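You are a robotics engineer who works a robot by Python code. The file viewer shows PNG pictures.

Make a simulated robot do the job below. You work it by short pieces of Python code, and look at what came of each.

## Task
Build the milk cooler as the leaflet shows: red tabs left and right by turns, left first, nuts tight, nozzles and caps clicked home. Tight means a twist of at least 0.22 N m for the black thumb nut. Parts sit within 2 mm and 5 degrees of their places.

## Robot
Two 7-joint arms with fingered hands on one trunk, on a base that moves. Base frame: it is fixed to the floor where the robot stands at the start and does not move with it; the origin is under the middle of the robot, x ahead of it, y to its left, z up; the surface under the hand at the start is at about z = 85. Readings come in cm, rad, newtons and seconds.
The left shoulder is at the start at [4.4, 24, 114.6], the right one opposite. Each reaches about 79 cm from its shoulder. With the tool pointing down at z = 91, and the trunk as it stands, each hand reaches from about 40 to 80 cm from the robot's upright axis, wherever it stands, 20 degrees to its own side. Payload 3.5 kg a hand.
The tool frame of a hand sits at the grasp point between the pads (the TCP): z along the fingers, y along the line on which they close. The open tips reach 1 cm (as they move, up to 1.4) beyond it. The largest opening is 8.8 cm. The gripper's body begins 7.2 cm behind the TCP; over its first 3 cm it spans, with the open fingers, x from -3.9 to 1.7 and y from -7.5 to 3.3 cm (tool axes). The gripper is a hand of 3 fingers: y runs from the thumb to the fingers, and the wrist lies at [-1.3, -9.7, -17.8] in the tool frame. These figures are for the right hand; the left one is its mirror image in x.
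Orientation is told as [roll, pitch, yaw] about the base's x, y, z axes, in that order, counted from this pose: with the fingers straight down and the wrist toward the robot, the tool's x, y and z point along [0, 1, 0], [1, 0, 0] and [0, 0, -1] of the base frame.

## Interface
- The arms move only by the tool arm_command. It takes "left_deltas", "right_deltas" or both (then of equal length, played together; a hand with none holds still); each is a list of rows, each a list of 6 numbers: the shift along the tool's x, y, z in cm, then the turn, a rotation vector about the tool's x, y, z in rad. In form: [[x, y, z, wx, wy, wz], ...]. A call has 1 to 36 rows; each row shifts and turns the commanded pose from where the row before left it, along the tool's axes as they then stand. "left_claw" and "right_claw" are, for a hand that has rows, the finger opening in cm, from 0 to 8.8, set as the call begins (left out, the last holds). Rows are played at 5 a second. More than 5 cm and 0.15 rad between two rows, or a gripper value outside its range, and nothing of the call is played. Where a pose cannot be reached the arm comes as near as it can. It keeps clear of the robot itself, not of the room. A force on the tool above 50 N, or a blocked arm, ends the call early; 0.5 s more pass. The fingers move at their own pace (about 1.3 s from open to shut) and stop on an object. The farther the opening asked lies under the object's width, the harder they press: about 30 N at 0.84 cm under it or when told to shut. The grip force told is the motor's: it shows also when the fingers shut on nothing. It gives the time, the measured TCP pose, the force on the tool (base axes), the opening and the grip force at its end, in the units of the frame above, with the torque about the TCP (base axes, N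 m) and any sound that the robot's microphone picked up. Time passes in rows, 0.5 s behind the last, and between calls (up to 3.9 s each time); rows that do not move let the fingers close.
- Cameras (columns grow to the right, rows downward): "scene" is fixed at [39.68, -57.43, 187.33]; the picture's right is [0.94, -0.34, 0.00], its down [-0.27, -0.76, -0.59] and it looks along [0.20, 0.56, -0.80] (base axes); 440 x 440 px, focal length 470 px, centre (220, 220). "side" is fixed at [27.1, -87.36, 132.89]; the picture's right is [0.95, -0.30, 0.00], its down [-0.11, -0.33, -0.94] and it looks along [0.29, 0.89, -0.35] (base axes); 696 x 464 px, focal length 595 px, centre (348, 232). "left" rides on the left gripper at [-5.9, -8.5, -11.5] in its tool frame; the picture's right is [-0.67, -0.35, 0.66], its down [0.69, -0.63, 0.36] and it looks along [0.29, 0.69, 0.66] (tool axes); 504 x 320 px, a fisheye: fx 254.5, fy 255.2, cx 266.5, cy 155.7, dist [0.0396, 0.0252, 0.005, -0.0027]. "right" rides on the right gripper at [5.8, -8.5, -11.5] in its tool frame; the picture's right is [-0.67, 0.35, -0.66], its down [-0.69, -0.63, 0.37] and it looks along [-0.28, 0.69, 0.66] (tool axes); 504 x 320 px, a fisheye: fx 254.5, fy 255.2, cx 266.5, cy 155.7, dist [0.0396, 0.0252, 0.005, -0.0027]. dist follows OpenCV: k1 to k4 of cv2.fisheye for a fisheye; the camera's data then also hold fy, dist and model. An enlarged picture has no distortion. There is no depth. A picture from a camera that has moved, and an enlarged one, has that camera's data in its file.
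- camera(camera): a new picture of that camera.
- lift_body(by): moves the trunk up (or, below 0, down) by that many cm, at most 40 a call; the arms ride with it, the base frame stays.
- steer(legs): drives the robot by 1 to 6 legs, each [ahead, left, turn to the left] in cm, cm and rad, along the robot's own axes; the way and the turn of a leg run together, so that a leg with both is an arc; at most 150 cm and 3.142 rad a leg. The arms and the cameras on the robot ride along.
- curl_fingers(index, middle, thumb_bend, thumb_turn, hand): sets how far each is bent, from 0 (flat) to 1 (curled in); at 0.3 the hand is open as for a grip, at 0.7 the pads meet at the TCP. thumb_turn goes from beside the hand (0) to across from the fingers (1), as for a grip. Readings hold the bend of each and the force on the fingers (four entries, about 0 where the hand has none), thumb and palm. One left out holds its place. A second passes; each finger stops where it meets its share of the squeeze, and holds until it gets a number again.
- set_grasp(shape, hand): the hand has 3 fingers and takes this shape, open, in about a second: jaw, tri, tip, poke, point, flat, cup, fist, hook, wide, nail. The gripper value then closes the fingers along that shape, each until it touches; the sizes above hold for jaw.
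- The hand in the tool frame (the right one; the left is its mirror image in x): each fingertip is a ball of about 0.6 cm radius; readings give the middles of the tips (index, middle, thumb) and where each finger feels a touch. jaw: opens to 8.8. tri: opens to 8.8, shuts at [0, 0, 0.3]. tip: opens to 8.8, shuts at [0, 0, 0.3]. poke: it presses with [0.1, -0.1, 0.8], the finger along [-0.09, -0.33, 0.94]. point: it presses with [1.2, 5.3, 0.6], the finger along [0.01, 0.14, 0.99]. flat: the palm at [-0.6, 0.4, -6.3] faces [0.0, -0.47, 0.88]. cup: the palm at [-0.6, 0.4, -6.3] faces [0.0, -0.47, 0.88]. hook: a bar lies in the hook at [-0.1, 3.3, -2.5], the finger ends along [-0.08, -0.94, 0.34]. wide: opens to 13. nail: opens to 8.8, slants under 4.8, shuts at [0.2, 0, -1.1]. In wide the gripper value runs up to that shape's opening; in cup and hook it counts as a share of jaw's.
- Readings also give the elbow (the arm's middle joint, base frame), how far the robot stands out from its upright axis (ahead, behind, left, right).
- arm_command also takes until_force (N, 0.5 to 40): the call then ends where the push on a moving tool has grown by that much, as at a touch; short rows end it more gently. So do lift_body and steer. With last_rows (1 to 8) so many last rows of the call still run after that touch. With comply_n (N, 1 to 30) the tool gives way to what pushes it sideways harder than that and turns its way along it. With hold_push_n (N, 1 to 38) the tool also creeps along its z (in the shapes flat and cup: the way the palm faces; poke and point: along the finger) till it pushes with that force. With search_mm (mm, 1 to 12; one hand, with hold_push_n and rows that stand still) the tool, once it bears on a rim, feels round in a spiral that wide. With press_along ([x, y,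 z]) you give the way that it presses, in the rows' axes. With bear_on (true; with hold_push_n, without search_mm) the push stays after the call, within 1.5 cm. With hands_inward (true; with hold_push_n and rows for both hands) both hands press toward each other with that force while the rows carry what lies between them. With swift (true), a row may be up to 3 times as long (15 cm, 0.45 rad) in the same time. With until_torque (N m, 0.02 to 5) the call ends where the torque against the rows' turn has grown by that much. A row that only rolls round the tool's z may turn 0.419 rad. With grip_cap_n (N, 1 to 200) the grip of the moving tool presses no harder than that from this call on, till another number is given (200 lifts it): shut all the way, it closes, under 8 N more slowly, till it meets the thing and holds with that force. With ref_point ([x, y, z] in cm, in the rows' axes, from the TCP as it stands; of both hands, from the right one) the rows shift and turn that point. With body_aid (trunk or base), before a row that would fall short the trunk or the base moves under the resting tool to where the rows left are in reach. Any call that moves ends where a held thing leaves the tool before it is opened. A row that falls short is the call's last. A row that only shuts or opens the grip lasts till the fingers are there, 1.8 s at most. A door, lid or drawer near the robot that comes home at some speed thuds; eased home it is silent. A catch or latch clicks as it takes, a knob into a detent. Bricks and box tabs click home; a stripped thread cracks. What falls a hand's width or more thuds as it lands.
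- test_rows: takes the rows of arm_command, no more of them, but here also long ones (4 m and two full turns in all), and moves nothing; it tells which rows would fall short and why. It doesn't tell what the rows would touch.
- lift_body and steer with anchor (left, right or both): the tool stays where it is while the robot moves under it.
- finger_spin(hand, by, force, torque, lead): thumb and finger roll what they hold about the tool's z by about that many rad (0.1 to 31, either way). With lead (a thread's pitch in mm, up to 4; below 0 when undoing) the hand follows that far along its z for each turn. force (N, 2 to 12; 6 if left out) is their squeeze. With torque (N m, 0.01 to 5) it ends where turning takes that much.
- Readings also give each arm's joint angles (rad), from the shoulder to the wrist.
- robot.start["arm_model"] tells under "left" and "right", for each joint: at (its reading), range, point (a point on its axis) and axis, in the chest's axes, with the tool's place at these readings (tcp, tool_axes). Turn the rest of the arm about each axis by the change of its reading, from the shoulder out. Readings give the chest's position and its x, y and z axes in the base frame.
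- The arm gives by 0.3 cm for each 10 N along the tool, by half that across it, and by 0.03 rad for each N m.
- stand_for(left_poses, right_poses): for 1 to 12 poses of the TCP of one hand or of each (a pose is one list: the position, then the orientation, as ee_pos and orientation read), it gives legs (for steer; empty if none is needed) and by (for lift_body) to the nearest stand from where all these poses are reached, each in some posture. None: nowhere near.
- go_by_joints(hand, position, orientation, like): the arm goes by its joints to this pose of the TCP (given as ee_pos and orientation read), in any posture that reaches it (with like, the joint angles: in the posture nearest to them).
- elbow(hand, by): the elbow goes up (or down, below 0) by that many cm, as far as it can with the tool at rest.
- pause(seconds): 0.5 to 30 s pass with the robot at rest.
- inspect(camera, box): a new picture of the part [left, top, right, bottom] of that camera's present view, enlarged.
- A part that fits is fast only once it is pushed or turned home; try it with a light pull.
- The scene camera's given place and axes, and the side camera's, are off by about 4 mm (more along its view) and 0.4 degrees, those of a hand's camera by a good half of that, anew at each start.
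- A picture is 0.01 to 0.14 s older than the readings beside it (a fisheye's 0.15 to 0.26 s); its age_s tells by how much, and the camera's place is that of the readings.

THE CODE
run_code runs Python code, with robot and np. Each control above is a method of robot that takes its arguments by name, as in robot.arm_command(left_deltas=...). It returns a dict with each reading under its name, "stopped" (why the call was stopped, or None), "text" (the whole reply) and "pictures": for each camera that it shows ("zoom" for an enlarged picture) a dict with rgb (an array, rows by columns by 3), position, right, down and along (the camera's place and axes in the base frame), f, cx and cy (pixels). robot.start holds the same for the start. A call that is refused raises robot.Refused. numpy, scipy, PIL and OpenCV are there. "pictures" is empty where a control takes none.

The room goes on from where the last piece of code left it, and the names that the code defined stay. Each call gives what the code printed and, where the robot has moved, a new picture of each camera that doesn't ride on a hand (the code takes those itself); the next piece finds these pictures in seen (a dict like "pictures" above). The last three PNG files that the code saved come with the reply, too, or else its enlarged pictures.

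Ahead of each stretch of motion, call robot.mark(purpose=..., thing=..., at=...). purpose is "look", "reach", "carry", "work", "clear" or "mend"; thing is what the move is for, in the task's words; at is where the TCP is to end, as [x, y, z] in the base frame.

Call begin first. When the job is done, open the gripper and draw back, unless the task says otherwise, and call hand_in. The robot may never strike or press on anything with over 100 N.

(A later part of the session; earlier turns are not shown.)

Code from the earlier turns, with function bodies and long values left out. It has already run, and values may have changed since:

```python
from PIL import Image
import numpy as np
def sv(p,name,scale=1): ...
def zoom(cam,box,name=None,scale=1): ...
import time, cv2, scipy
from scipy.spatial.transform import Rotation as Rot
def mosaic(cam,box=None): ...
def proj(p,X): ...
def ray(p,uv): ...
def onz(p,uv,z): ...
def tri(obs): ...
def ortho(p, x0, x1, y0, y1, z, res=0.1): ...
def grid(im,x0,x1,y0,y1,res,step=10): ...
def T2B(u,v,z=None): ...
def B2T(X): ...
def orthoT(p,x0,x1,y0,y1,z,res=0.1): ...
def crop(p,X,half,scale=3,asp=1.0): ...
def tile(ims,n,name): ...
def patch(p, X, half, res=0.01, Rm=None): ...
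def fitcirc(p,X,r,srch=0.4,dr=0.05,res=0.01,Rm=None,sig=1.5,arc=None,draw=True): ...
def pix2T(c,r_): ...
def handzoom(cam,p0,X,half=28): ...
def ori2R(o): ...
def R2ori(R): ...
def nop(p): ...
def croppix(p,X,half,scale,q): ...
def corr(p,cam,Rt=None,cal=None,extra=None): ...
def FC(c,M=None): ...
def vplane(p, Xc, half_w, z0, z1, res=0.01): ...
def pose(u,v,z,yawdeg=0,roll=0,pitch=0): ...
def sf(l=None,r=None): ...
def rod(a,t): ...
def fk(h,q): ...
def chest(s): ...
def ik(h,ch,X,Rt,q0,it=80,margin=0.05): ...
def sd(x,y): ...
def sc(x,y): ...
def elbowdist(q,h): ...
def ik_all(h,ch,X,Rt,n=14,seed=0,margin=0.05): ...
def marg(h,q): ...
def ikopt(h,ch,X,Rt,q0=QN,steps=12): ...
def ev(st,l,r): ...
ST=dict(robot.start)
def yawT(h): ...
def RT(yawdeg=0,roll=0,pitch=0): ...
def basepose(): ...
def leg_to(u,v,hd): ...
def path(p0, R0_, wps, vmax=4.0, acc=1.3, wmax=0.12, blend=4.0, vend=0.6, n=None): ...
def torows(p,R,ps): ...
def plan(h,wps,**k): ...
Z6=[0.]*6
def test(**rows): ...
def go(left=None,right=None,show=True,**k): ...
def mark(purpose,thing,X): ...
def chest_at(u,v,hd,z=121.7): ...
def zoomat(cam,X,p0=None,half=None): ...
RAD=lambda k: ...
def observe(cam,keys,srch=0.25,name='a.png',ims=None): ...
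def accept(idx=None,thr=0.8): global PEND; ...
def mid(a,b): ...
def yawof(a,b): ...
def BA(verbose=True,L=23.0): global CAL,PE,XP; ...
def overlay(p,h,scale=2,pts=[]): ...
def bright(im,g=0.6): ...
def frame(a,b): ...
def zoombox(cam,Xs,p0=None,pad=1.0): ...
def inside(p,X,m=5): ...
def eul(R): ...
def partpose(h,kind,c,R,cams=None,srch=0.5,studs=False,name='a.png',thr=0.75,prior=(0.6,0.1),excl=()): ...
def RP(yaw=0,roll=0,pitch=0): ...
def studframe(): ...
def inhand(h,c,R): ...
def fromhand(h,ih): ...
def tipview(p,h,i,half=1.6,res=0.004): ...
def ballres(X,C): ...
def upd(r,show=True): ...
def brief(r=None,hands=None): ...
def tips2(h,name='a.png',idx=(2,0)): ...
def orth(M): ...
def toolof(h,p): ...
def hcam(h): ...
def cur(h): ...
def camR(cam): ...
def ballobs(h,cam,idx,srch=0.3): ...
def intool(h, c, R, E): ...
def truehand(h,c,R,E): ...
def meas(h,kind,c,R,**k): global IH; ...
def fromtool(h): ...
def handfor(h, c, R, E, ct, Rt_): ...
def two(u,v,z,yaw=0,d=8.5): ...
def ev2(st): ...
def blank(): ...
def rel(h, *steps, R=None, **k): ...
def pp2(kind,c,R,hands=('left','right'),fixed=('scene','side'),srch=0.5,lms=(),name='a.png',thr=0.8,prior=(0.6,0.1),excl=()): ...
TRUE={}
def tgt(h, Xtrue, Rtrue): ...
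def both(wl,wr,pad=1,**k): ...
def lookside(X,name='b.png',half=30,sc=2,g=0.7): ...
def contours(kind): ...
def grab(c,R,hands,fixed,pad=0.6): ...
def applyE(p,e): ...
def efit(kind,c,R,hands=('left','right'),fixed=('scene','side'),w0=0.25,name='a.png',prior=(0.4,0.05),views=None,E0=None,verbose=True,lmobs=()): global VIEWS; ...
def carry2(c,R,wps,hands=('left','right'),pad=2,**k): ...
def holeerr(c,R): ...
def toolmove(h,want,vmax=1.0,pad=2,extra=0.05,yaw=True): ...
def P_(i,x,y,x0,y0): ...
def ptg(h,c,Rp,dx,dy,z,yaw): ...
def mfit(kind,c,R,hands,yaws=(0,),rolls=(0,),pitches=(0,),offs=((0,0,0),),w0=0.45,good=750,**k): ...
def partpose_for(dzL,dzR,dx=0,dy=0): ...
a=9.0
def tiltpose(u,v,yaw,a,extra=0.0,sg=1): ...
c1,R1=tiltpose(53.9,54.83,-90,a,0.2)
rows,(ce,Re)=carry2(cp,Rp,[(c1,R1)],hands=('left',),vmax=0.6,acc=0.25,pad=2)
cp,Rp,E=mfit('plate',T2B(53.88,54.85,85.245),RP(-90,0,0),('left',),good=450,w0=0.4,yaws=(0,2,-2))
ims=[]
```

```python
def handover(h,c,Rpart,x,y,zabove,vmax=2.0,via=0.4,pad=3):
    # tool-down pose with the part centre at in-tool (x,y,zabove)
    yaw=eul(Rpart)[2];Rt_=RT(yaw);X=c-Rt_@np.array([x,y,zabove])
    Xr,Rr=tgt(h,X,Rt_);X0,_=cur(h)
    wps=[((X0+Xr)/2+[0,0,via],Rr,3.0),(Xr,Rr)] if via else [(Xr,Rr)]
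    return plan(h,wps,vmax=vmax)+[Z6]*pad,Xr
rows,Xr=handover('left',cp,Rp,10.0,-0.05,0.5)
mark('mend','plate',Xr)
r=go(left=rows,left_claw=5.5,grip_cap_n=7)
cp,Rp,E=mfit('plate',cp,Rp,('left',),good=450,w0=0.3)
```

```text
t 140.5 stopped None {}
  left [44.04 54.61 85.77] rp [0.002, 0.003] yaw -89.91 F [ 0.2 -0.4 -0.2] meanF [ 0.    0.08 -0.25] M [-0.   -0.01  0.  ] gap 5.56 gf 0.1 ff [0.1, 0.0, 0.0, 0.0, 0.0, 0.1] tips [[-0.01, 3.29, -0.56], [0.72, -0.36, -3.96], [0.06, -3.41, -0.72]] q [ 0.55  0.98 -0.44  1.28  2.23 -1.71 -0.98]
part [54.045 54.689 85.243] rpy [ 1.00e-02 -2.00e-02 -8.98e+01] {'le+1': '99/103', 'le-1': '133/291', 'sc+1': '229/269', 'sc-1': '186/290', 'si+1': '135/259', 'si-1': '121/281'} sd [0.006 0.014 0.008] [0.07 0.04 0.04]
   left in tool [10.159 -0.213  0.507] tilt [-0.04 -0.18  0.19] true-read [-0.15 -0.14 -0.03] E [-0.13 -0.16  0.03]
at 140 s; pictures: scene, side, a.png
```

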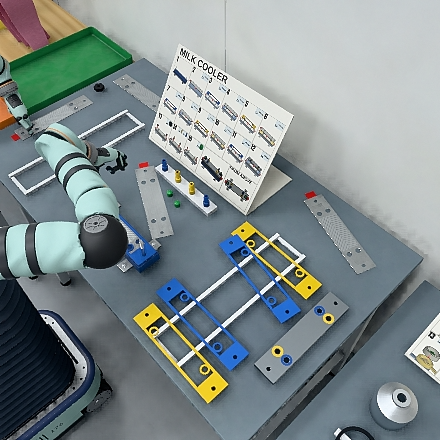

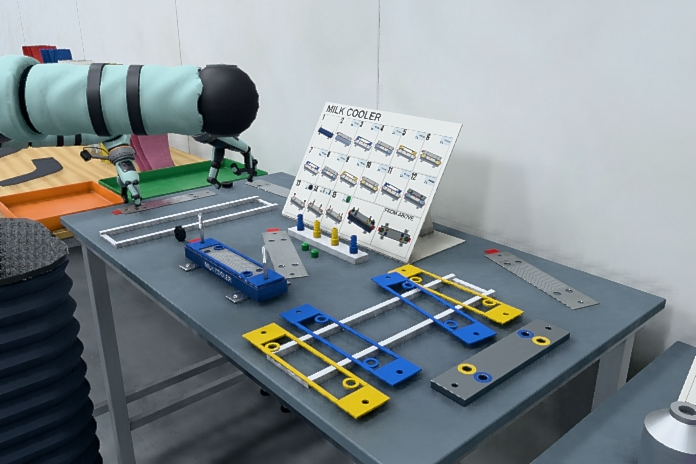

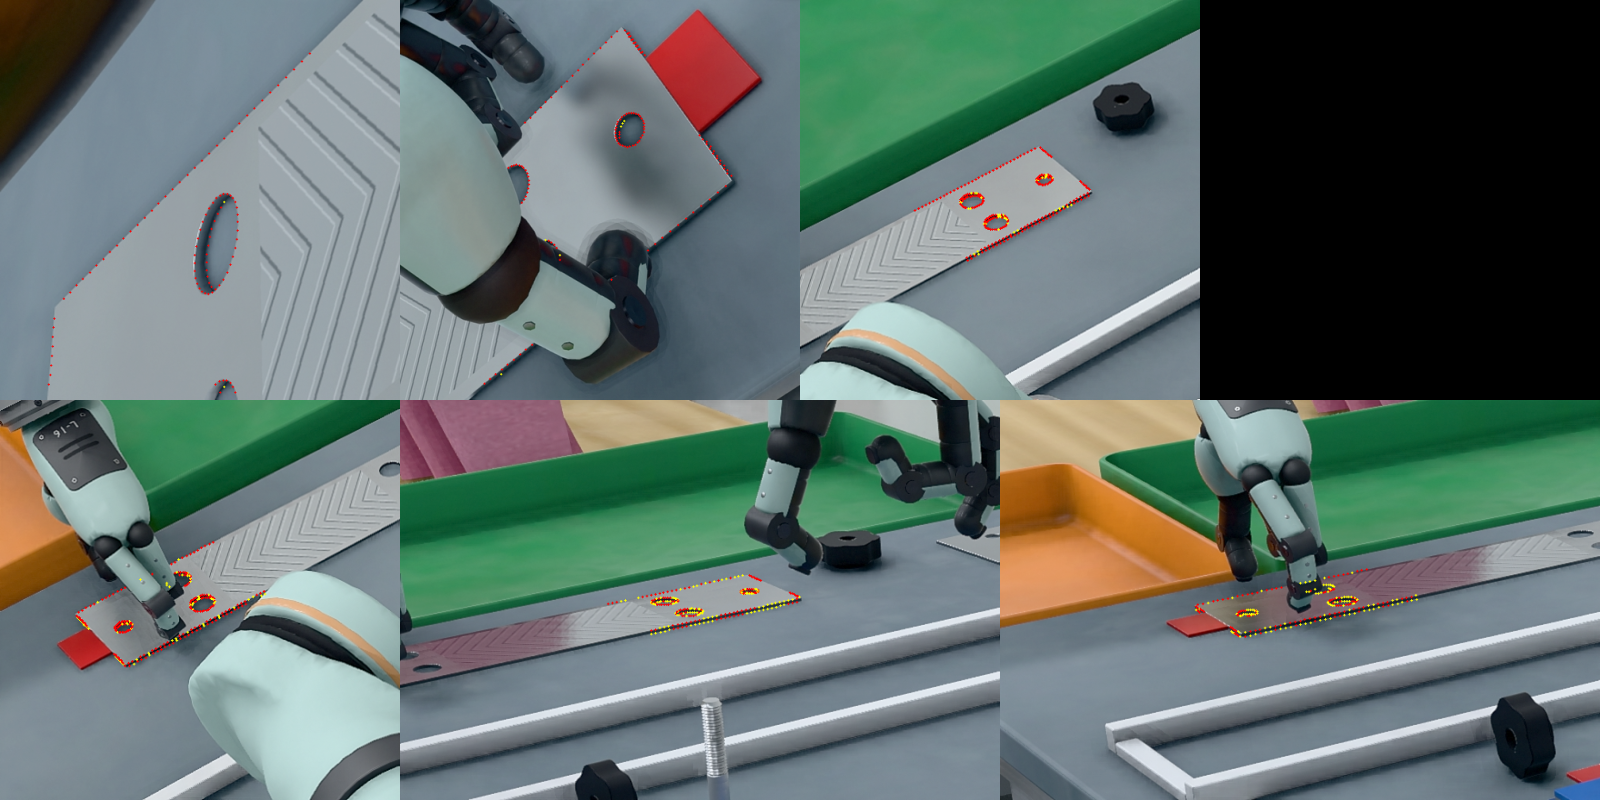

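```python
r=go(left=[[0,-0.14,0.3,0,0,0],[0,0,0.35,0,0,0],[0,0,0.2,0,0,0],[0,0,0.12,0,0,0]]+[Z6]*2)
r=go(left=[[0,0,0.1,0,0,0],[0,0,0.08,0,0,0]]+[Z6]*3,left_claw=0,grip_cap_n=22)
cp,Rp,E=mfit('plate',cp,Rp,('left',),good=450,w0=0.3)
```

```text
t 141.7 stopped None {'left_touch': [[-0.21, 3.3, 0.06], None, [0.38, -3.23, 0.17]]}
  left [44.02 54.72 85.05] rp [0.004, 0.003] yaw -89.91 F [0.7 0.9 3.4] meanF [0.83 0.01 2.85] M [-0.01 -0.01 -0.03] gap 5.52 gf 0.1 ff [1.6, 0.0, 0.1, 0.0, 1.3, 0.0] tips [[0.01, 3.39, -0.7], [0.72, -0.36, -3.96], [-0.01, -3.36, -0.75]] q [ 0.54  0.96 -0.44  1.25  2.22 -1.7  -1.  ]
t 142.9 stopped None {'left_touch': [[0.39, 2.94, -0.31], None, [0.09, -2.78, -0.23]]}
  left [43.99 54.9  84.88] rp [0.004, 0.005] yaw -89.91 F [0.2 1.1 3.5] meanF [-0.17  1.07  2.84] M [0.03 0.01 0.05] gap 5.0 gf 21.8 ff [17.6, 0.1, 0.0, 0.1, 20.5, 0.0] tips [[0.03, 3.19, -0.89], [0.74, -0.33, -4.32], [-0.09, -3.09, -0.9]] q [ 0.54  0.96 -0.44  1.25  2.22 -1.7  -1.01]
part [54.058 54.728 85.251] rpy [-1.000e-02  1.000e-02 -8.993e+01] {'le+1': '109/109', 'le-1': '118/291', 'sc+1': '222/268', 'sc-1': '191/290', 'si+1': '140/260', 'si-1': '135/281'} sd [0.006 0.014 0.008] [0.08 0.04 0.04]
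   left in tool [10.115 -0.015 -0.471] tilt [-0.07 -0.34  0.04] true-read [-0.05 -0.19 -0.11] E [-0.03 -0.23 -0.04]
at 143 s; pictures: scene, side, a.png
```

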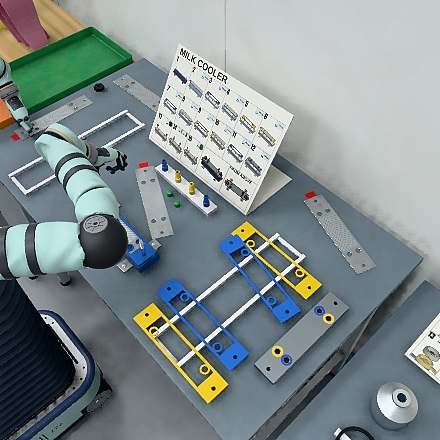

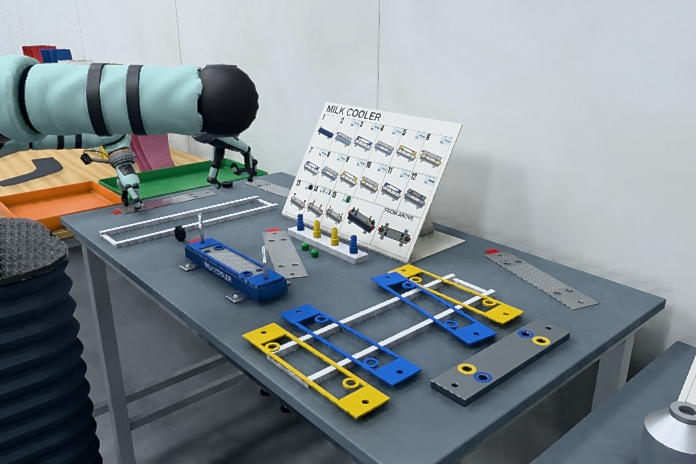

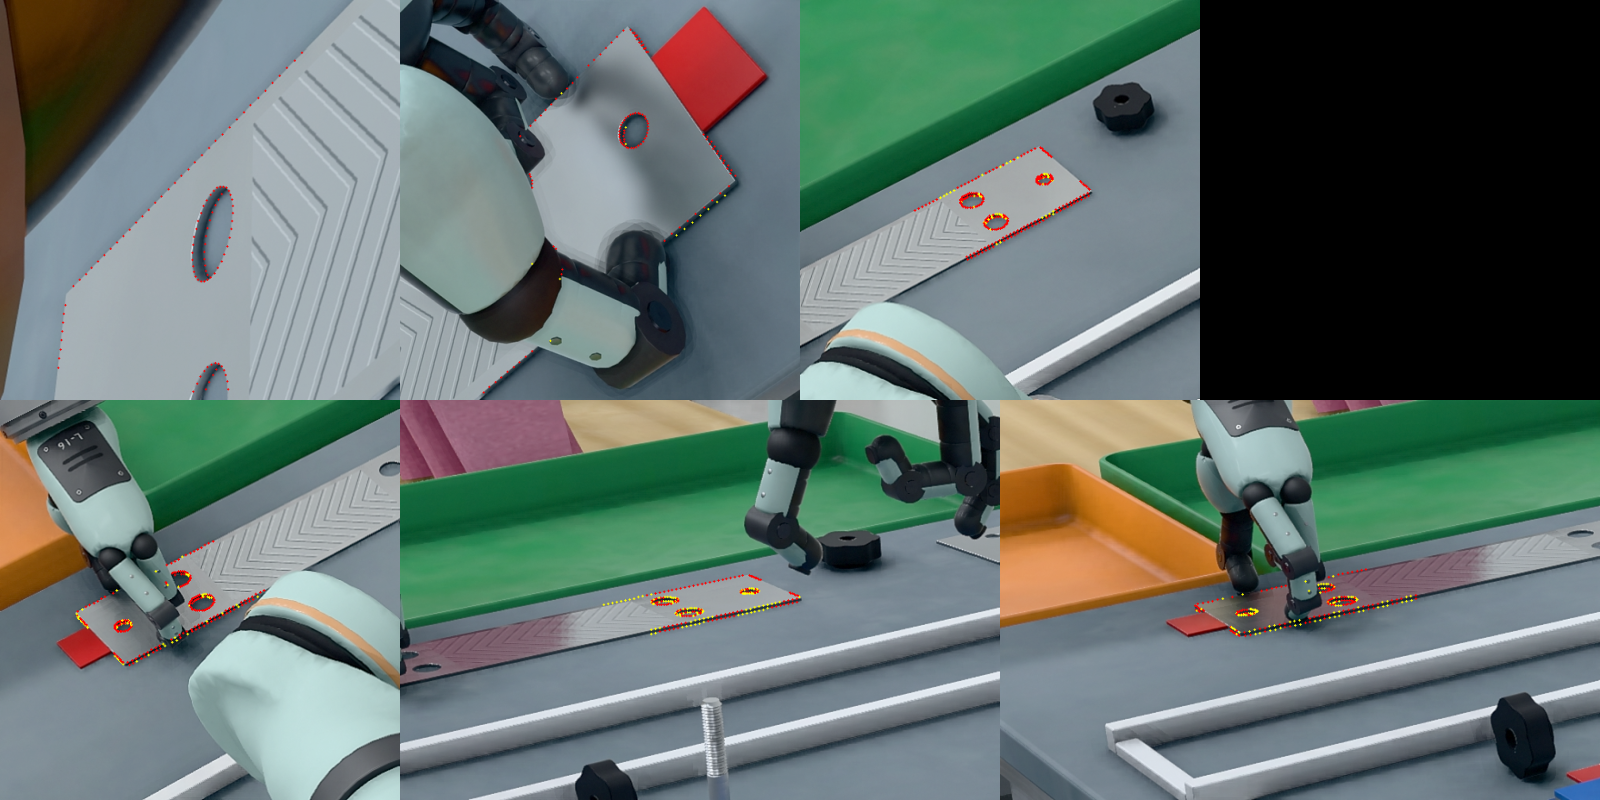

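```python
def pivpose(up,vp,yaw,a,extra=0.0,sg=1):
    R=RP(yaw,0,0)@Rot.from_euler('x',-a*sg,degrees=True).as_matrix()
    return T2B(up,vp,85.25+extra)-R@np.array([0,13*sg,0]),R
mark('carry','plate',T2B(53.5,25.2,86))
c1,R1=pivpose(67.06,54.73,-89.93,2.8,0.12)
rows,(ce,Re)=carry2(cp,Rp,[(c1,R1)],hands=('left',),vmax=0.3,acc=0.2,pad=2)
print(len(rows['left']));test(**rows)
r=go(**rows)
cp,Rp,E=mfit('plate',ce,Re,('left',),good=450,w0=0.3,rolls=(0,2.8),offs=((0,0,0),(0,0,-0.6)))
```

```text
5
test: every row is in reach
t 143.9 stopped stopped in row 3 (left hand): the held thing left the tool; the commanded pose is now the measured one {}
  left [44.12 54.86 85.22] rp [-0.016, 0.003] yaw -89.91 F [-0.4 -0.2 -0.1] meanF None M [-0.04 -0.02  0.  ] gap 0.81 gf 21.8 ff [0.0, 0.1, 0.0, 0.1, 0.0, 0.0] tips [[-0.4, 0.54, -1.47], [0.67, -0.19, -4.91], [-0.32, -0.51, -1.5]] q [ 0.56  0.96 -0.45  1.24  2.24 -1.73 -0.99]
part [54.084 54.317 85.312] rpy [-3.900e-01 -2.000e-02 -8.782e+01] {'le+1': '105/120', 'le-1': '80/285', 'sc+1': '152/270', 'sc-1': '65/290', 'si+1': '123/259', 'si-1': '45/282'} sd [0.008 0.018 0.01 ] [0.09 0.05 0.05]
   left in tool [10.037  0.407 -0.348] tilt [ 0.72 -0.3   2.06] true-read [-0.08 -0.15 -0.06] E [ 0.04 -0.18  0.05]
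at 144 s; pictures: scene, side, a.png
```

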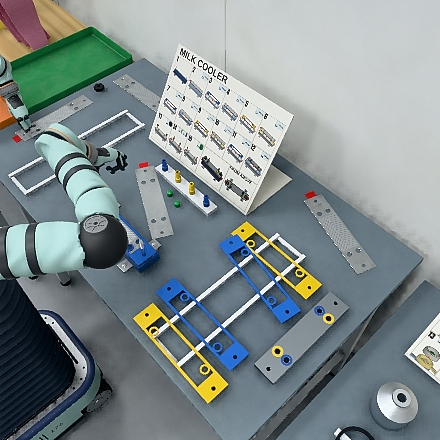

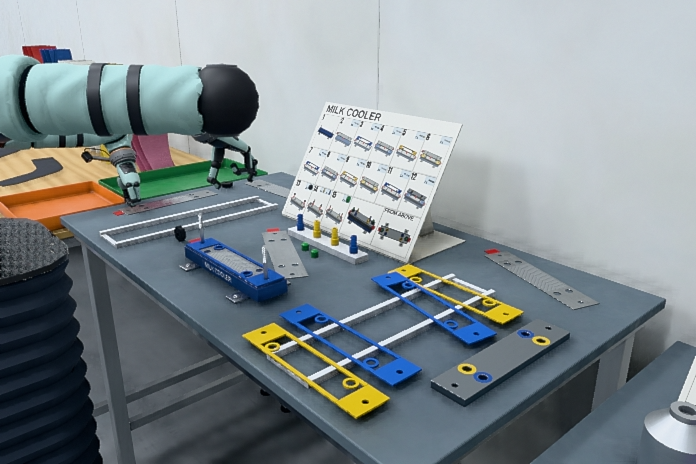

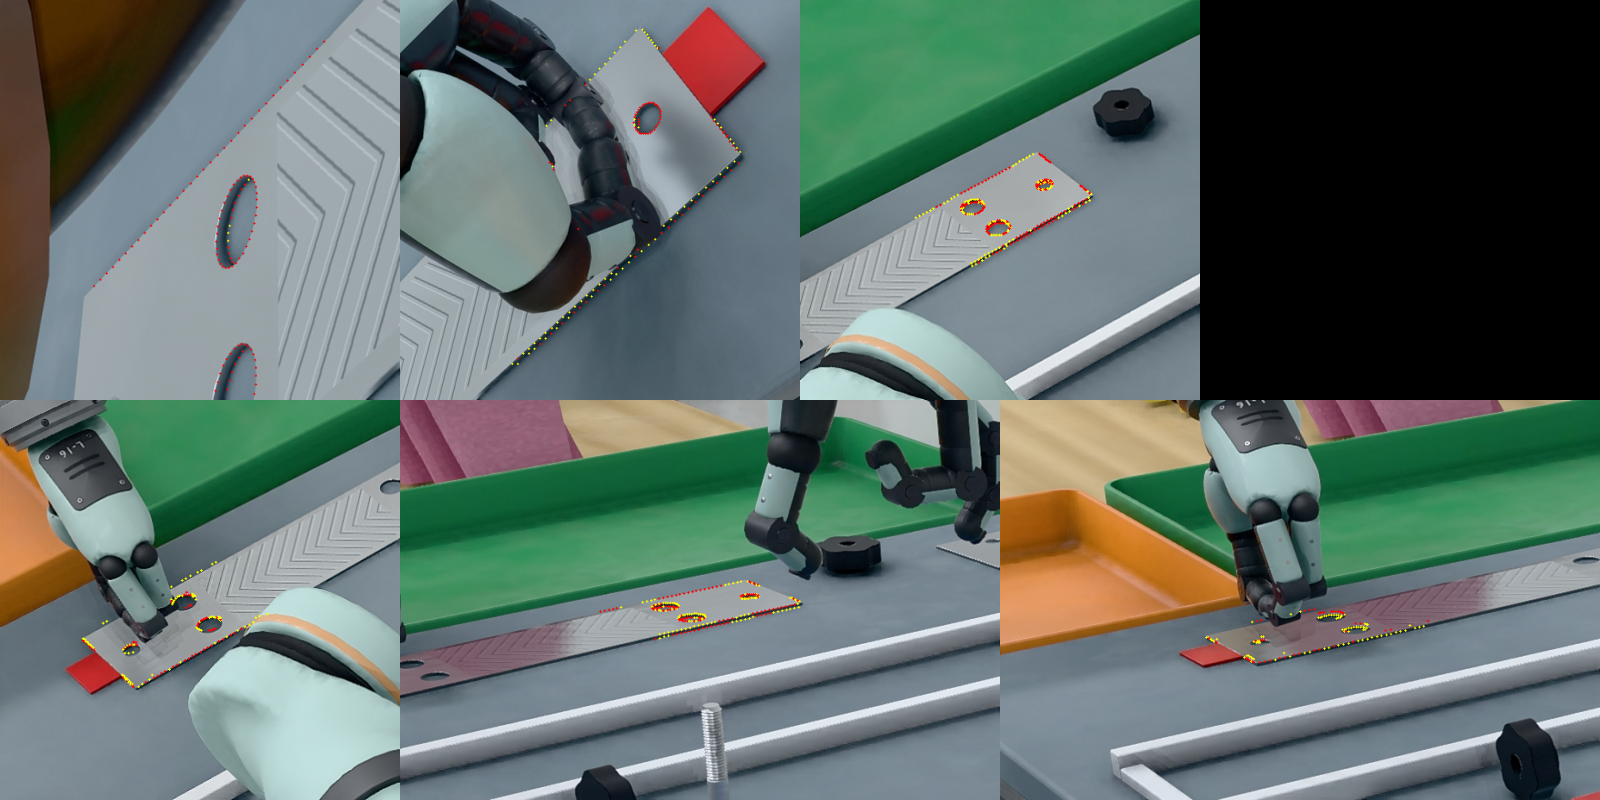

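```python
cp,Rp,E=mfit('plate',T2B(54.08,54.3,85.245),RP(-87.8,0,0),('left',),good=550,w0=0.4,yaws=(0,1,-1))
p=VIEWS[1]
im,_=patch(applyE(p,E['left']),cp+Rp@np.array([0,-13.5,0]),2.5,0.006,Rp)
im=bright(im,0.7).copy();n=im.shape[0]//2
for a in np.arange(-2.4,2.5,0.2):
    k=n+int(a/0.006);cv2.line(im,(k,n-6),(k,n+6),(255,255,0),1);cv2.line(im,(n-6,k),(n+6,k),(255,255,0),1)
Image.fromarray(im).save('a.png')
```

```text
part [54.077 54.283 85.247] rpy [-1.000e-02  0.000e+00 -8.754e+01] {'le+1': '115/117', 'le-1': '112/283', 'sc+1': '227/270', 'sc-1': '191/290', 'si+1': '143/259', 'si-1': '148/282'} sd [0.006 0.013 0.008] [0.07 0.04 0.04]
   left in tool [10.075  0.458 -0.281] tilt [ 1.1  -0.28  2.34] true-read [-0.13 -0.13 -0.06] E [-0.   -0.16  0.05]
at 144 s; pictures: a.png
```

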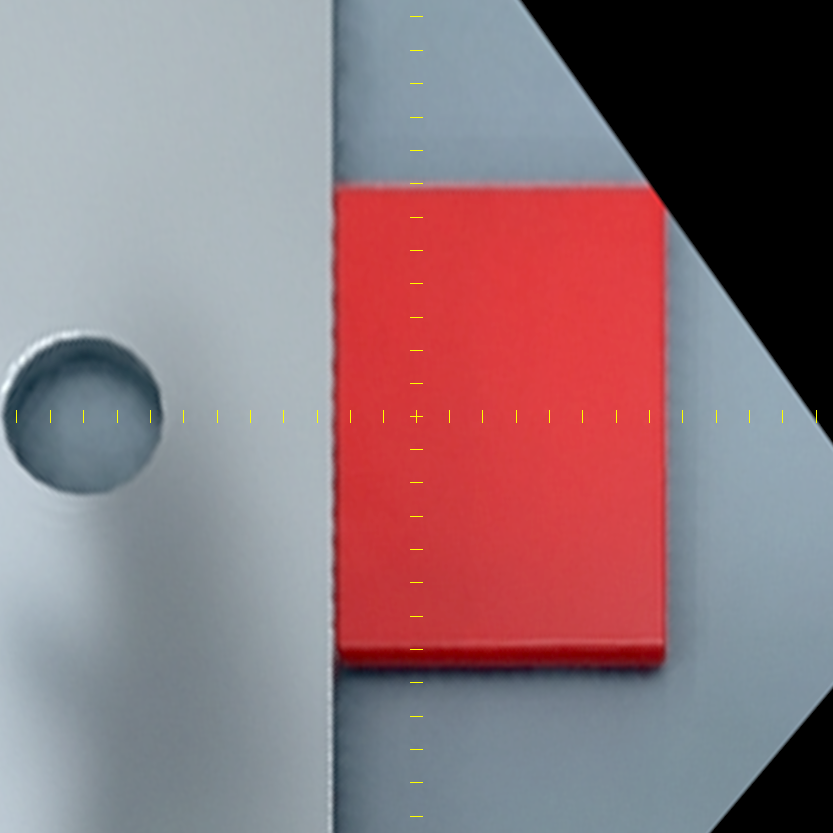

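```python
rows,Xr=handover('left',cp,Rp,14.05,0.0,-0.1,via=0.5,pad=2)
mark('mend','plate',Xr)
r=go(left=rows,left_claw=3.2,grip_cap_n=7)
cp,Rp,E=mfit('plate',cp,Rp,('left',),good=450,w0=0.3)
```

```text
t 145.3 stopped None {}
  left [40.01 53.85 85.31] rp [0.003, 0.0] yaw -87.44 F [-0.2  0.1 -1. ] meanF [-0.34  0.19  0.16] M [-0.02 -0.01 -0.02] gap 3.19 gf 0.0 ff [0.1, 0.1, 0.0, 0.1, 0.1, 0.1] tips [[-0.05, 2.18, -0.99], [0.7, -0.28, -3.97], [-0.06, -2.24, -1.19]] q [ 0.38  1.04 -0.39  1.49  2.19 -1.59 -0.93]
part [54.078 54.281 85.246] rpy [-1.000e-02 -4.000e-02 -8.756e+01] {'le+1': '83/88', 'le-1': '106/292', 'sc+1': '221/270', 'sc-1': '183/290', 'si+1': '150/259', 'si-1': '143/282'} sd [0.006 0.013 0.008] [0.07 0.04 0.04]
   left in tool [14.095  0.08  -0.078] tilt [-0.1  -0.07 -0.04] true-read [-0.02 -0.1  -0.16] E [-0.08 -0.15  0.01]
at 145 s; pictures: scene, side, a.png
```

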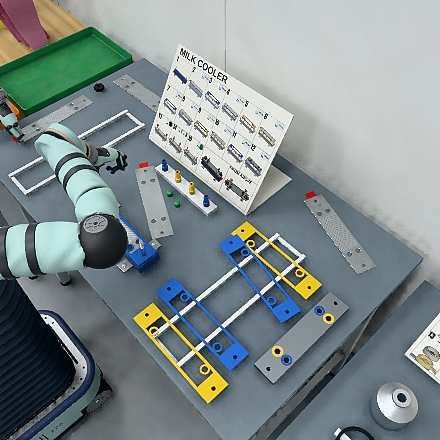

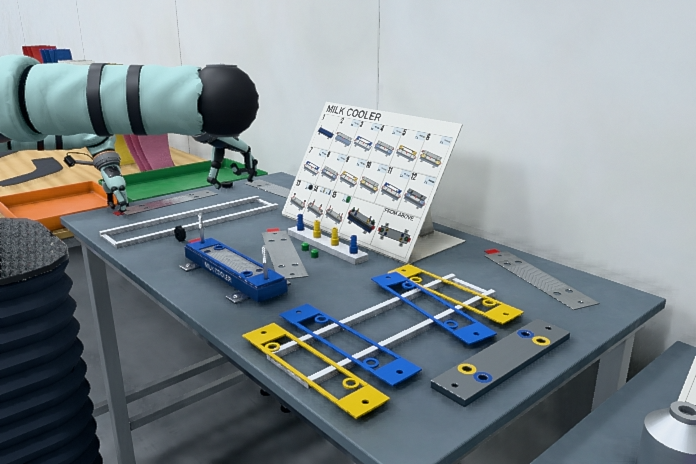

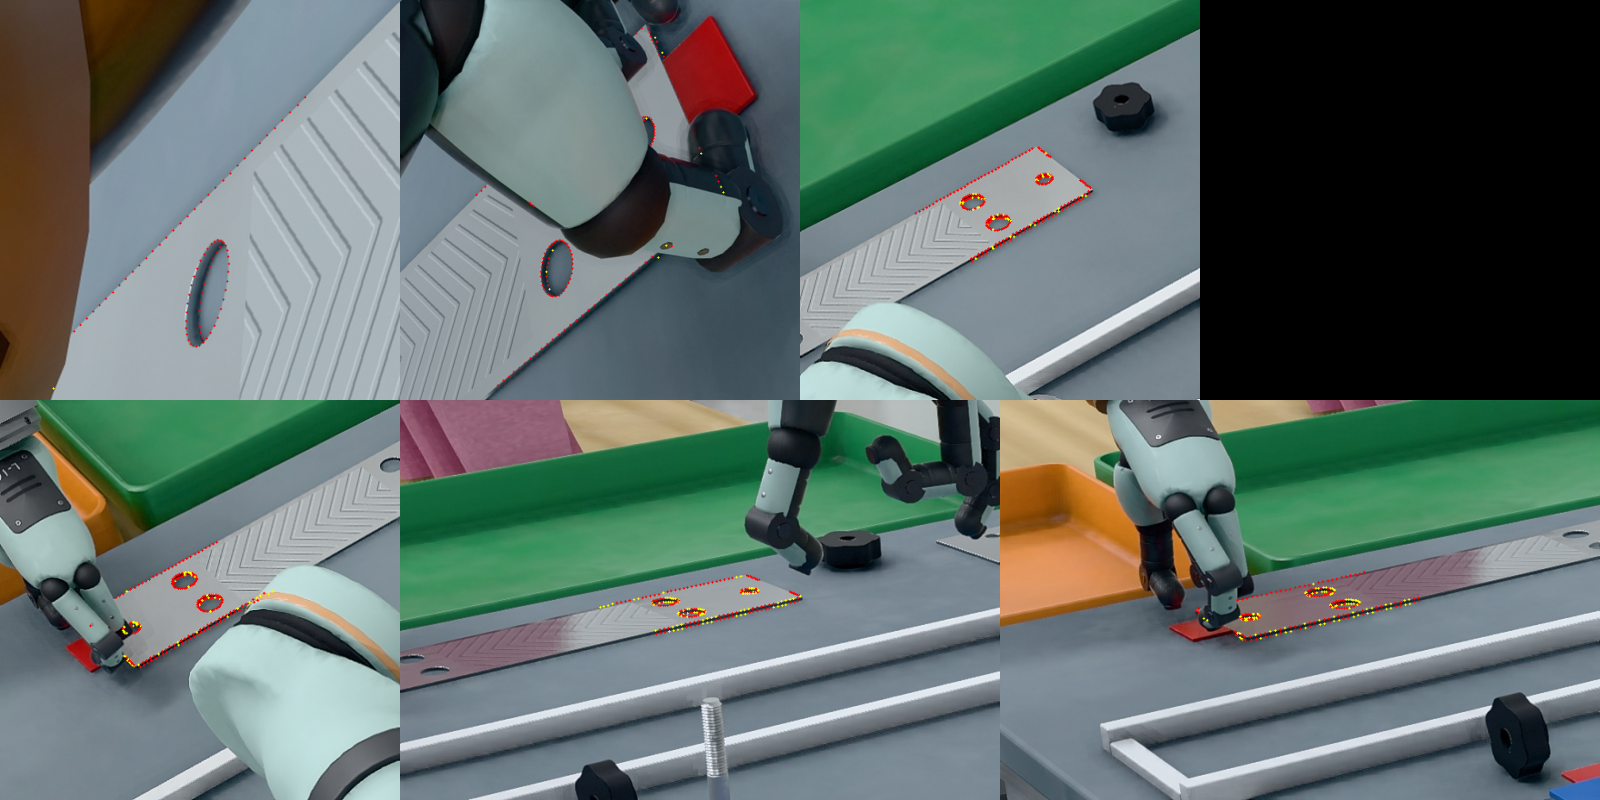

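```python
r=go(left=[[0,0.08,0.3,0,0,0],[0,0,0.22,0,0,0]]+[Z6]*4,hold_push_n=3)
r=go(left=[Z6]*4,left_claw=0,grip_cap_n=5,hold_push_n=3)
cp,Rp,E=mfit('plate',cp,Rp,('left',),good=450,w0=0.3)
```

```text
t 146.7 stopped None {'left_touch': [[-0.37, 1.95, -0.38], None, None]}
  left [40.05 53.62 84.51] rp [0.003, -0.002] yaw -87.44 F [ 0.7 -0.1  2.4] meanF [0.3  0.06 2.84] M [-0.04 -0.01  0.  ] gap 3.2 gf 0.0 ff [2.5, 0.0, 0.1, 0.0, 0.0, 0.0] tips [[-0.1, 2.21, -1.1], [0.7, -0.28, -3.97], [-0.06, -2.24, -1.19]] q [ 0.38  1.03 -0.39  1.48  2.18 -1.59 -0.95]
t 148.5 stopped None {'left_touch': [[-0.04, 1.41, -0.57], None, [0.16, -1.35, -0.46]]}
  left [40.02 53.61 84.49] rp [0.003, 0.0] yaw -87.44 F [-1.   1.2  3. ] meanF [-0.5   0.03  3.27] M [ 0.05 -0.01 -0.05] gap 2.38 gf 5.3 ff [6.5, 0.1, 0.1, 0.1, 5.5, 0.0] tips [[-0.21, 1.66, -1.02], [0.66, -0.33, -4.79], [-0.18, -1.92, -1.16]] q [ 0.38  1.03 -0.39  1.48  2.18 -1.59 -0.95]
part [54.073 54.298 85.248] rpy [-3.000e-02 -6.000e-02 -8.765e+01] {'le+1': '73/88', 'le-1': '100/291', 'sc+1': '225/270', 'sc-1': '184/290', 'si+1': '149/259', 'si-1': '156/282'} sd [0.006 0.013 0.008] [0.07 0.04 0.04]
   left in tool [14.176 -0.094 -0.793] tilt [-0.02  0.01 -0.12] true-read [-0.1  -0.02 -0.03] E [ 0.04 -0.17 -0.04]
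at 149 s; pictures: scene, side, a.png
```

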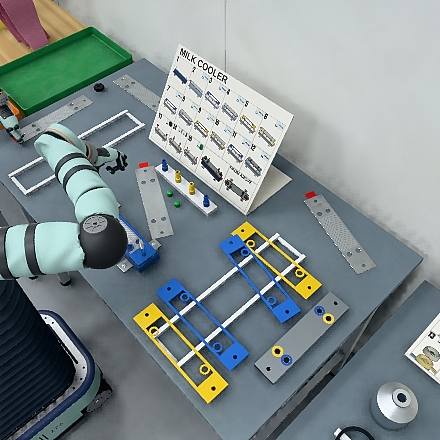

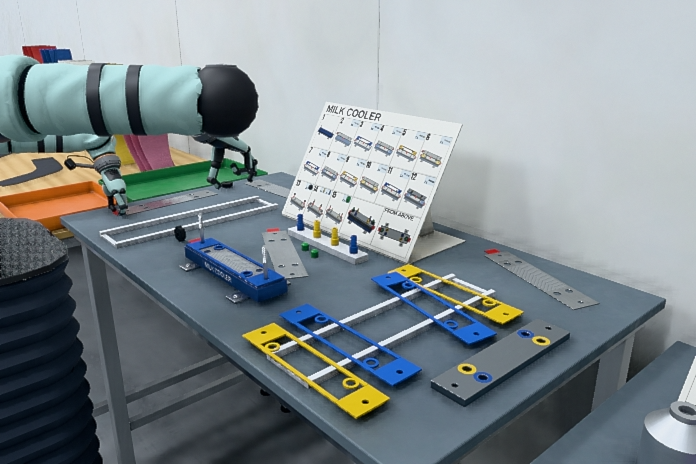

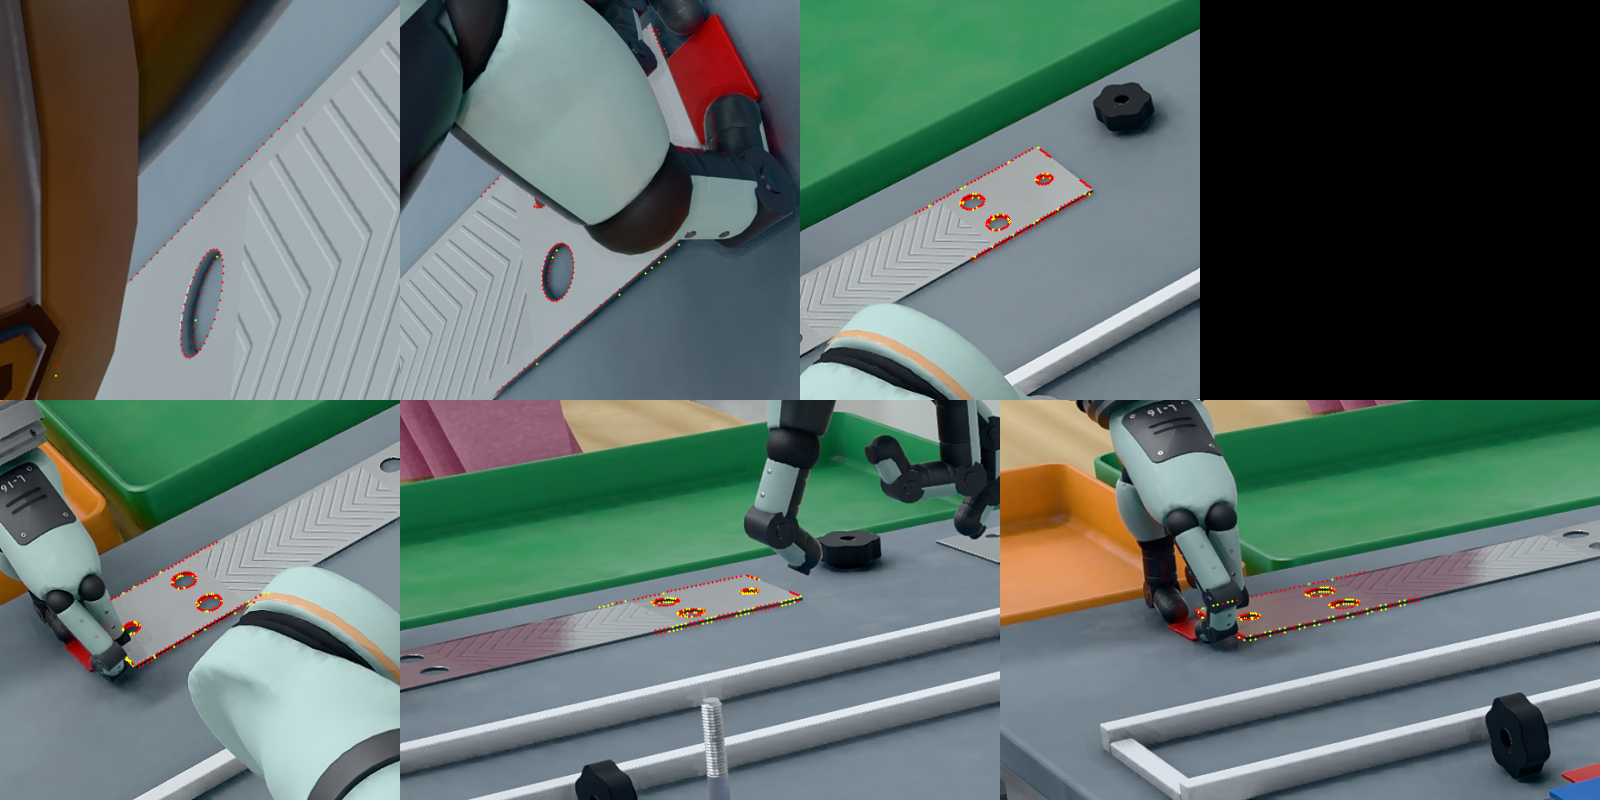

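```python
Pv=B2T(cp+Rp@np.array([0,13,0]));y0=eul(Rp)[2];print(Pv,y0)
mark('carry','plate',T2B(53.5,21.2,86))
c1,R1=pivpose(Pv[0],Pv[1],y0,2.3,0.1)
rows,(ce,Re)=carry2(cp,Rp,[(c1,R1)],hands=('left',),vmax=0.5,acc=0.25,pad=2)
r=go(**rows)
cp,Rp,E=mfit('plate',ce,Re,('left',),good=550,w0=0.3,rolls=(0,2.3),offs=((0,0,0),(0,0,-0.6)))
```

```text
[67.06245606 54.83168192 85.24073563] -87.64907740231357
t 149.4 stopped None {'left_touch': [[0.1, 1.31, -0.58], None, [0.1, -1.39, -0.5]]}
  left [40.1  53.63 85.65] rp [-0.039, 0.0] yaw -87.61 F [-0.3  0.3 -0.8] meanF [-0.46 -0.02 -0.95] M [-0.01 -0.01 -0.03] gap 2.29 gf 5.0 ff [4.1, 0.1, 0.1, 0.0, 3.8, 0.0] tips [[-0.17, 1.74, -0.97], [0.66, -0.33, -4.79], [-0.23, -1.91, -1.11]] q [ 0.41  1.04 -0.41  1.47  2.23 -1.63 -0.9 ]
part [54.109 54.336 85.735] rpy [-2.150e+00  4.000e-02 -8.778e+01] {'le+1': '66/87', 'le-1': '135/291', 'sc+1': '170/270', 'sc-1': '144/289', 'si+1': '151/259', 'si-1': '129/281'} sd [0.007 0.014 0.008] [0.07 0.04 0.04]
   left in tool [14.161 -0.123 -0.829] tilt [ 0.21  0.01 -0.06] true-read [-0.16  0.02 -0.16] E [ 0.04 -0.23 -0.08]
at 149 s; pictures: scene, side, a.png
```

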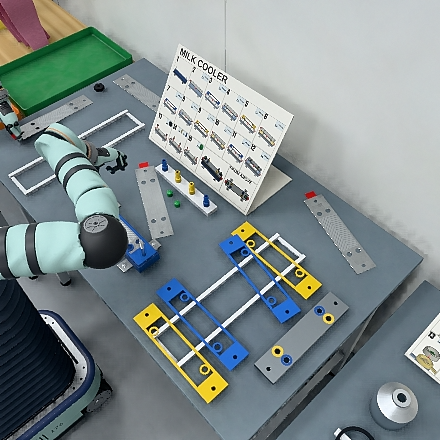

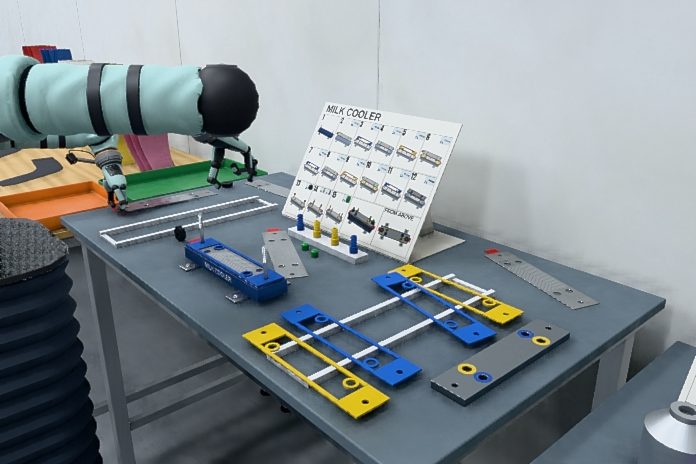

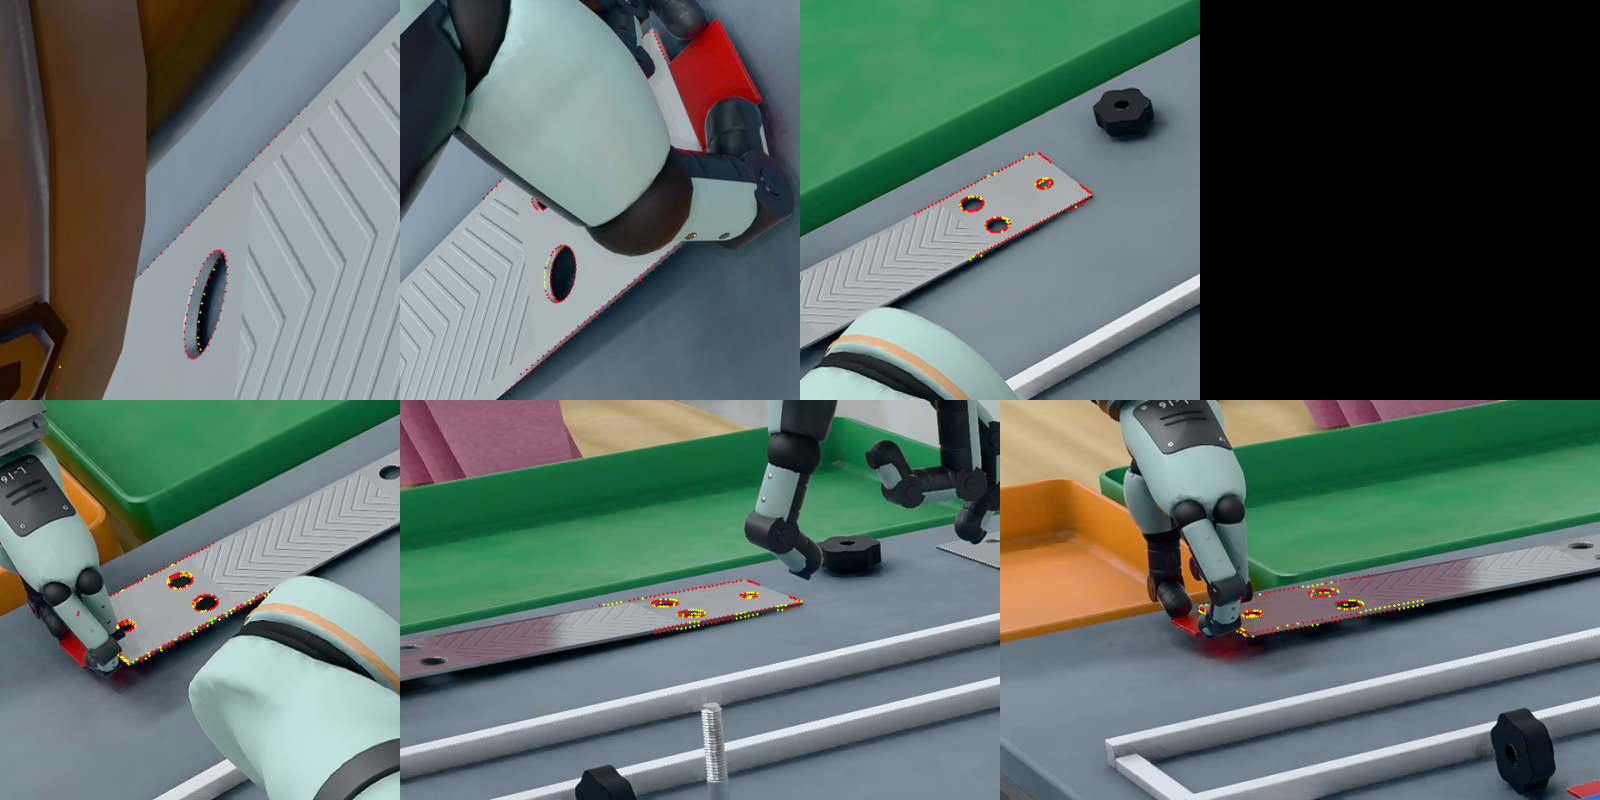

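```python
def ease(n,ramp=0.25):
    t=(np.arange(n)+0.5)/n;v=np.minimum(1,np.minimum(t,1-t)/ramp);v=np.sin(v*np.pi/2);s=np.cumsum(v);return s/s[-1]
def follow(h,c,R,poses):
    X,Rh=TRUE[h];t=R.T@(X-c);Ri=R.T@Rh
    return torows(X,Rh,[(p+Rp_@t,Rp_@Ri) for p,Rp_ in poses])
def tractrix(P,yaw,segs,n,a0,a1,afrac=0.4,sg=1,extra=0.08,Lp=27.1):
    # segs: (advance of the resting end along the plate toward the held end, turn in deg); returns part poses
    S=[0];Q=[np.r_[P[:2],yaw]]
    for adv,turn in segs:
        for i in range(200):
            u,v,y=Q[-1];ym=np.radians(y+turn/400);d=-sg*np.array([-np.sin(ym),np.cos(ym)])*adv/200
            Q.append(np.array([u+d[0],v+d[1],y+turn/200]));S.append(S[-1]+np.hypot(adv,np.radians(turn)*Lp)/200)
    S=np.array(S);Q=np.array(Q);s=ease(n)
    q=np.stack([np.interp(s*S[-1],S,Q[:,k]) for k in range(3)],1)
    a=a0+(a1-a0)*np.sin(np.minimum(1,s/afrac)*np.pi/2)
    return [pivpose(*q[i],a[i],extra,sg) for i in range(n)],q[-1]
Pv=B2T(cp+Rp@np.array([0,13,0]));y0=eul(Rp)[2]
poses,qe=tractrix(Pv,y0,[(8.5,0),(2.4,4),(1.2,10),(0.4,-y0-14)],34,2.15,9.8,afrac=0.7)
print(qe)
rows=follow('left',cp,Rp,poses)+[Z6]*2
print(np.abs(np.array(rows)).max(0))
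test(left=rows)
```

```text
[ 5.48042774e+01  5.38026969e+01 -1.51534341e-12]
[1.72215592 1.83802181 0.21810607 0.01182327 0.00990825 0.06744485]
test: every row is in reach
at 149 s; pictures: scene, side
```

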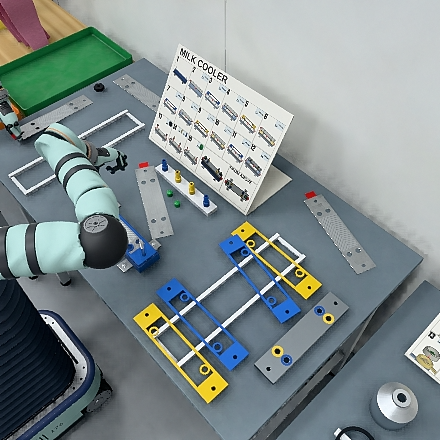

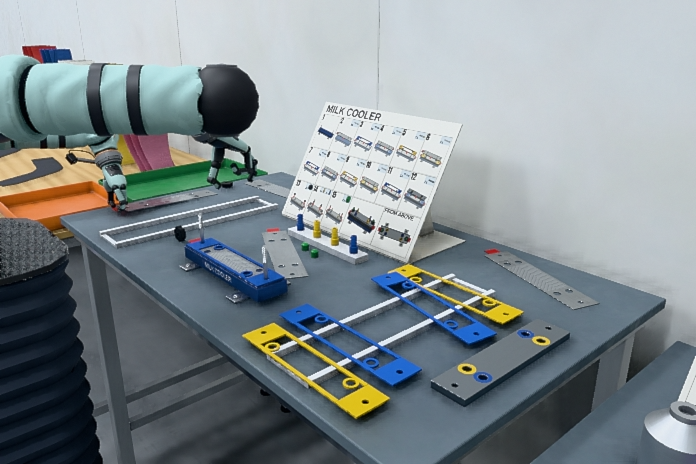

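```python
r=go(left=rows,grip_cap_n=6.5)
ce,Re=poses[-1]
cp,Rp,E=mfit('plate',ce,Re,('left',),good=500,w0=0.45,yaws=(0,-2,2,-4,4))
print(B2T(cp+Rp@np.array([0,13,0])))
```

```text
t 157.3 stopped None {'left_touch': [[0.22, 1.43, -0.53], None, [0.2, -1.33, -0.42]]}
  left [55.09 26.94 89.28] rp [-0.173, -0.004] yaw -0.01 F [-0.2 -1.5 -0.3] meanF [-0.02 -0.45 -1.07] M [ 0.01 -0.03 -0.03] gap 2.24 gf 6.7 ff [5.6, 0.0, 0.0, 0.0, 5.6, 0.1] tips [[-0.17, 1.74, -0.97], [0.67, -0.25, -4.93], [-0.06, -1.78, -1.17]] q [ 0.75  0.4  -0.6   1.56  0.82 -1.52  1.3 ]
part [54.919 41.114 87.486] rpy [-9.94 -0.03 -0.1 ] {'le+1': '75/87', 'le-1': '137/291', 'sc+1': '8/269', 'sc-1': '39/289', 'si+1': '116/230', 'si-1': '112/254'} sd [0.013 0.028 0.011] [0.04 0.1  0.06]
   left in tool [14.176 -0.142 -0.672] tilt [0.03 0.08 0.04] true-read [-0.06  0.1  -0.  ] E [ 0.09 -0.01 -0.06]
[54.94387498 53.91929153 85.24259757]
at 157 s; pictures: scene, side, a.png
```

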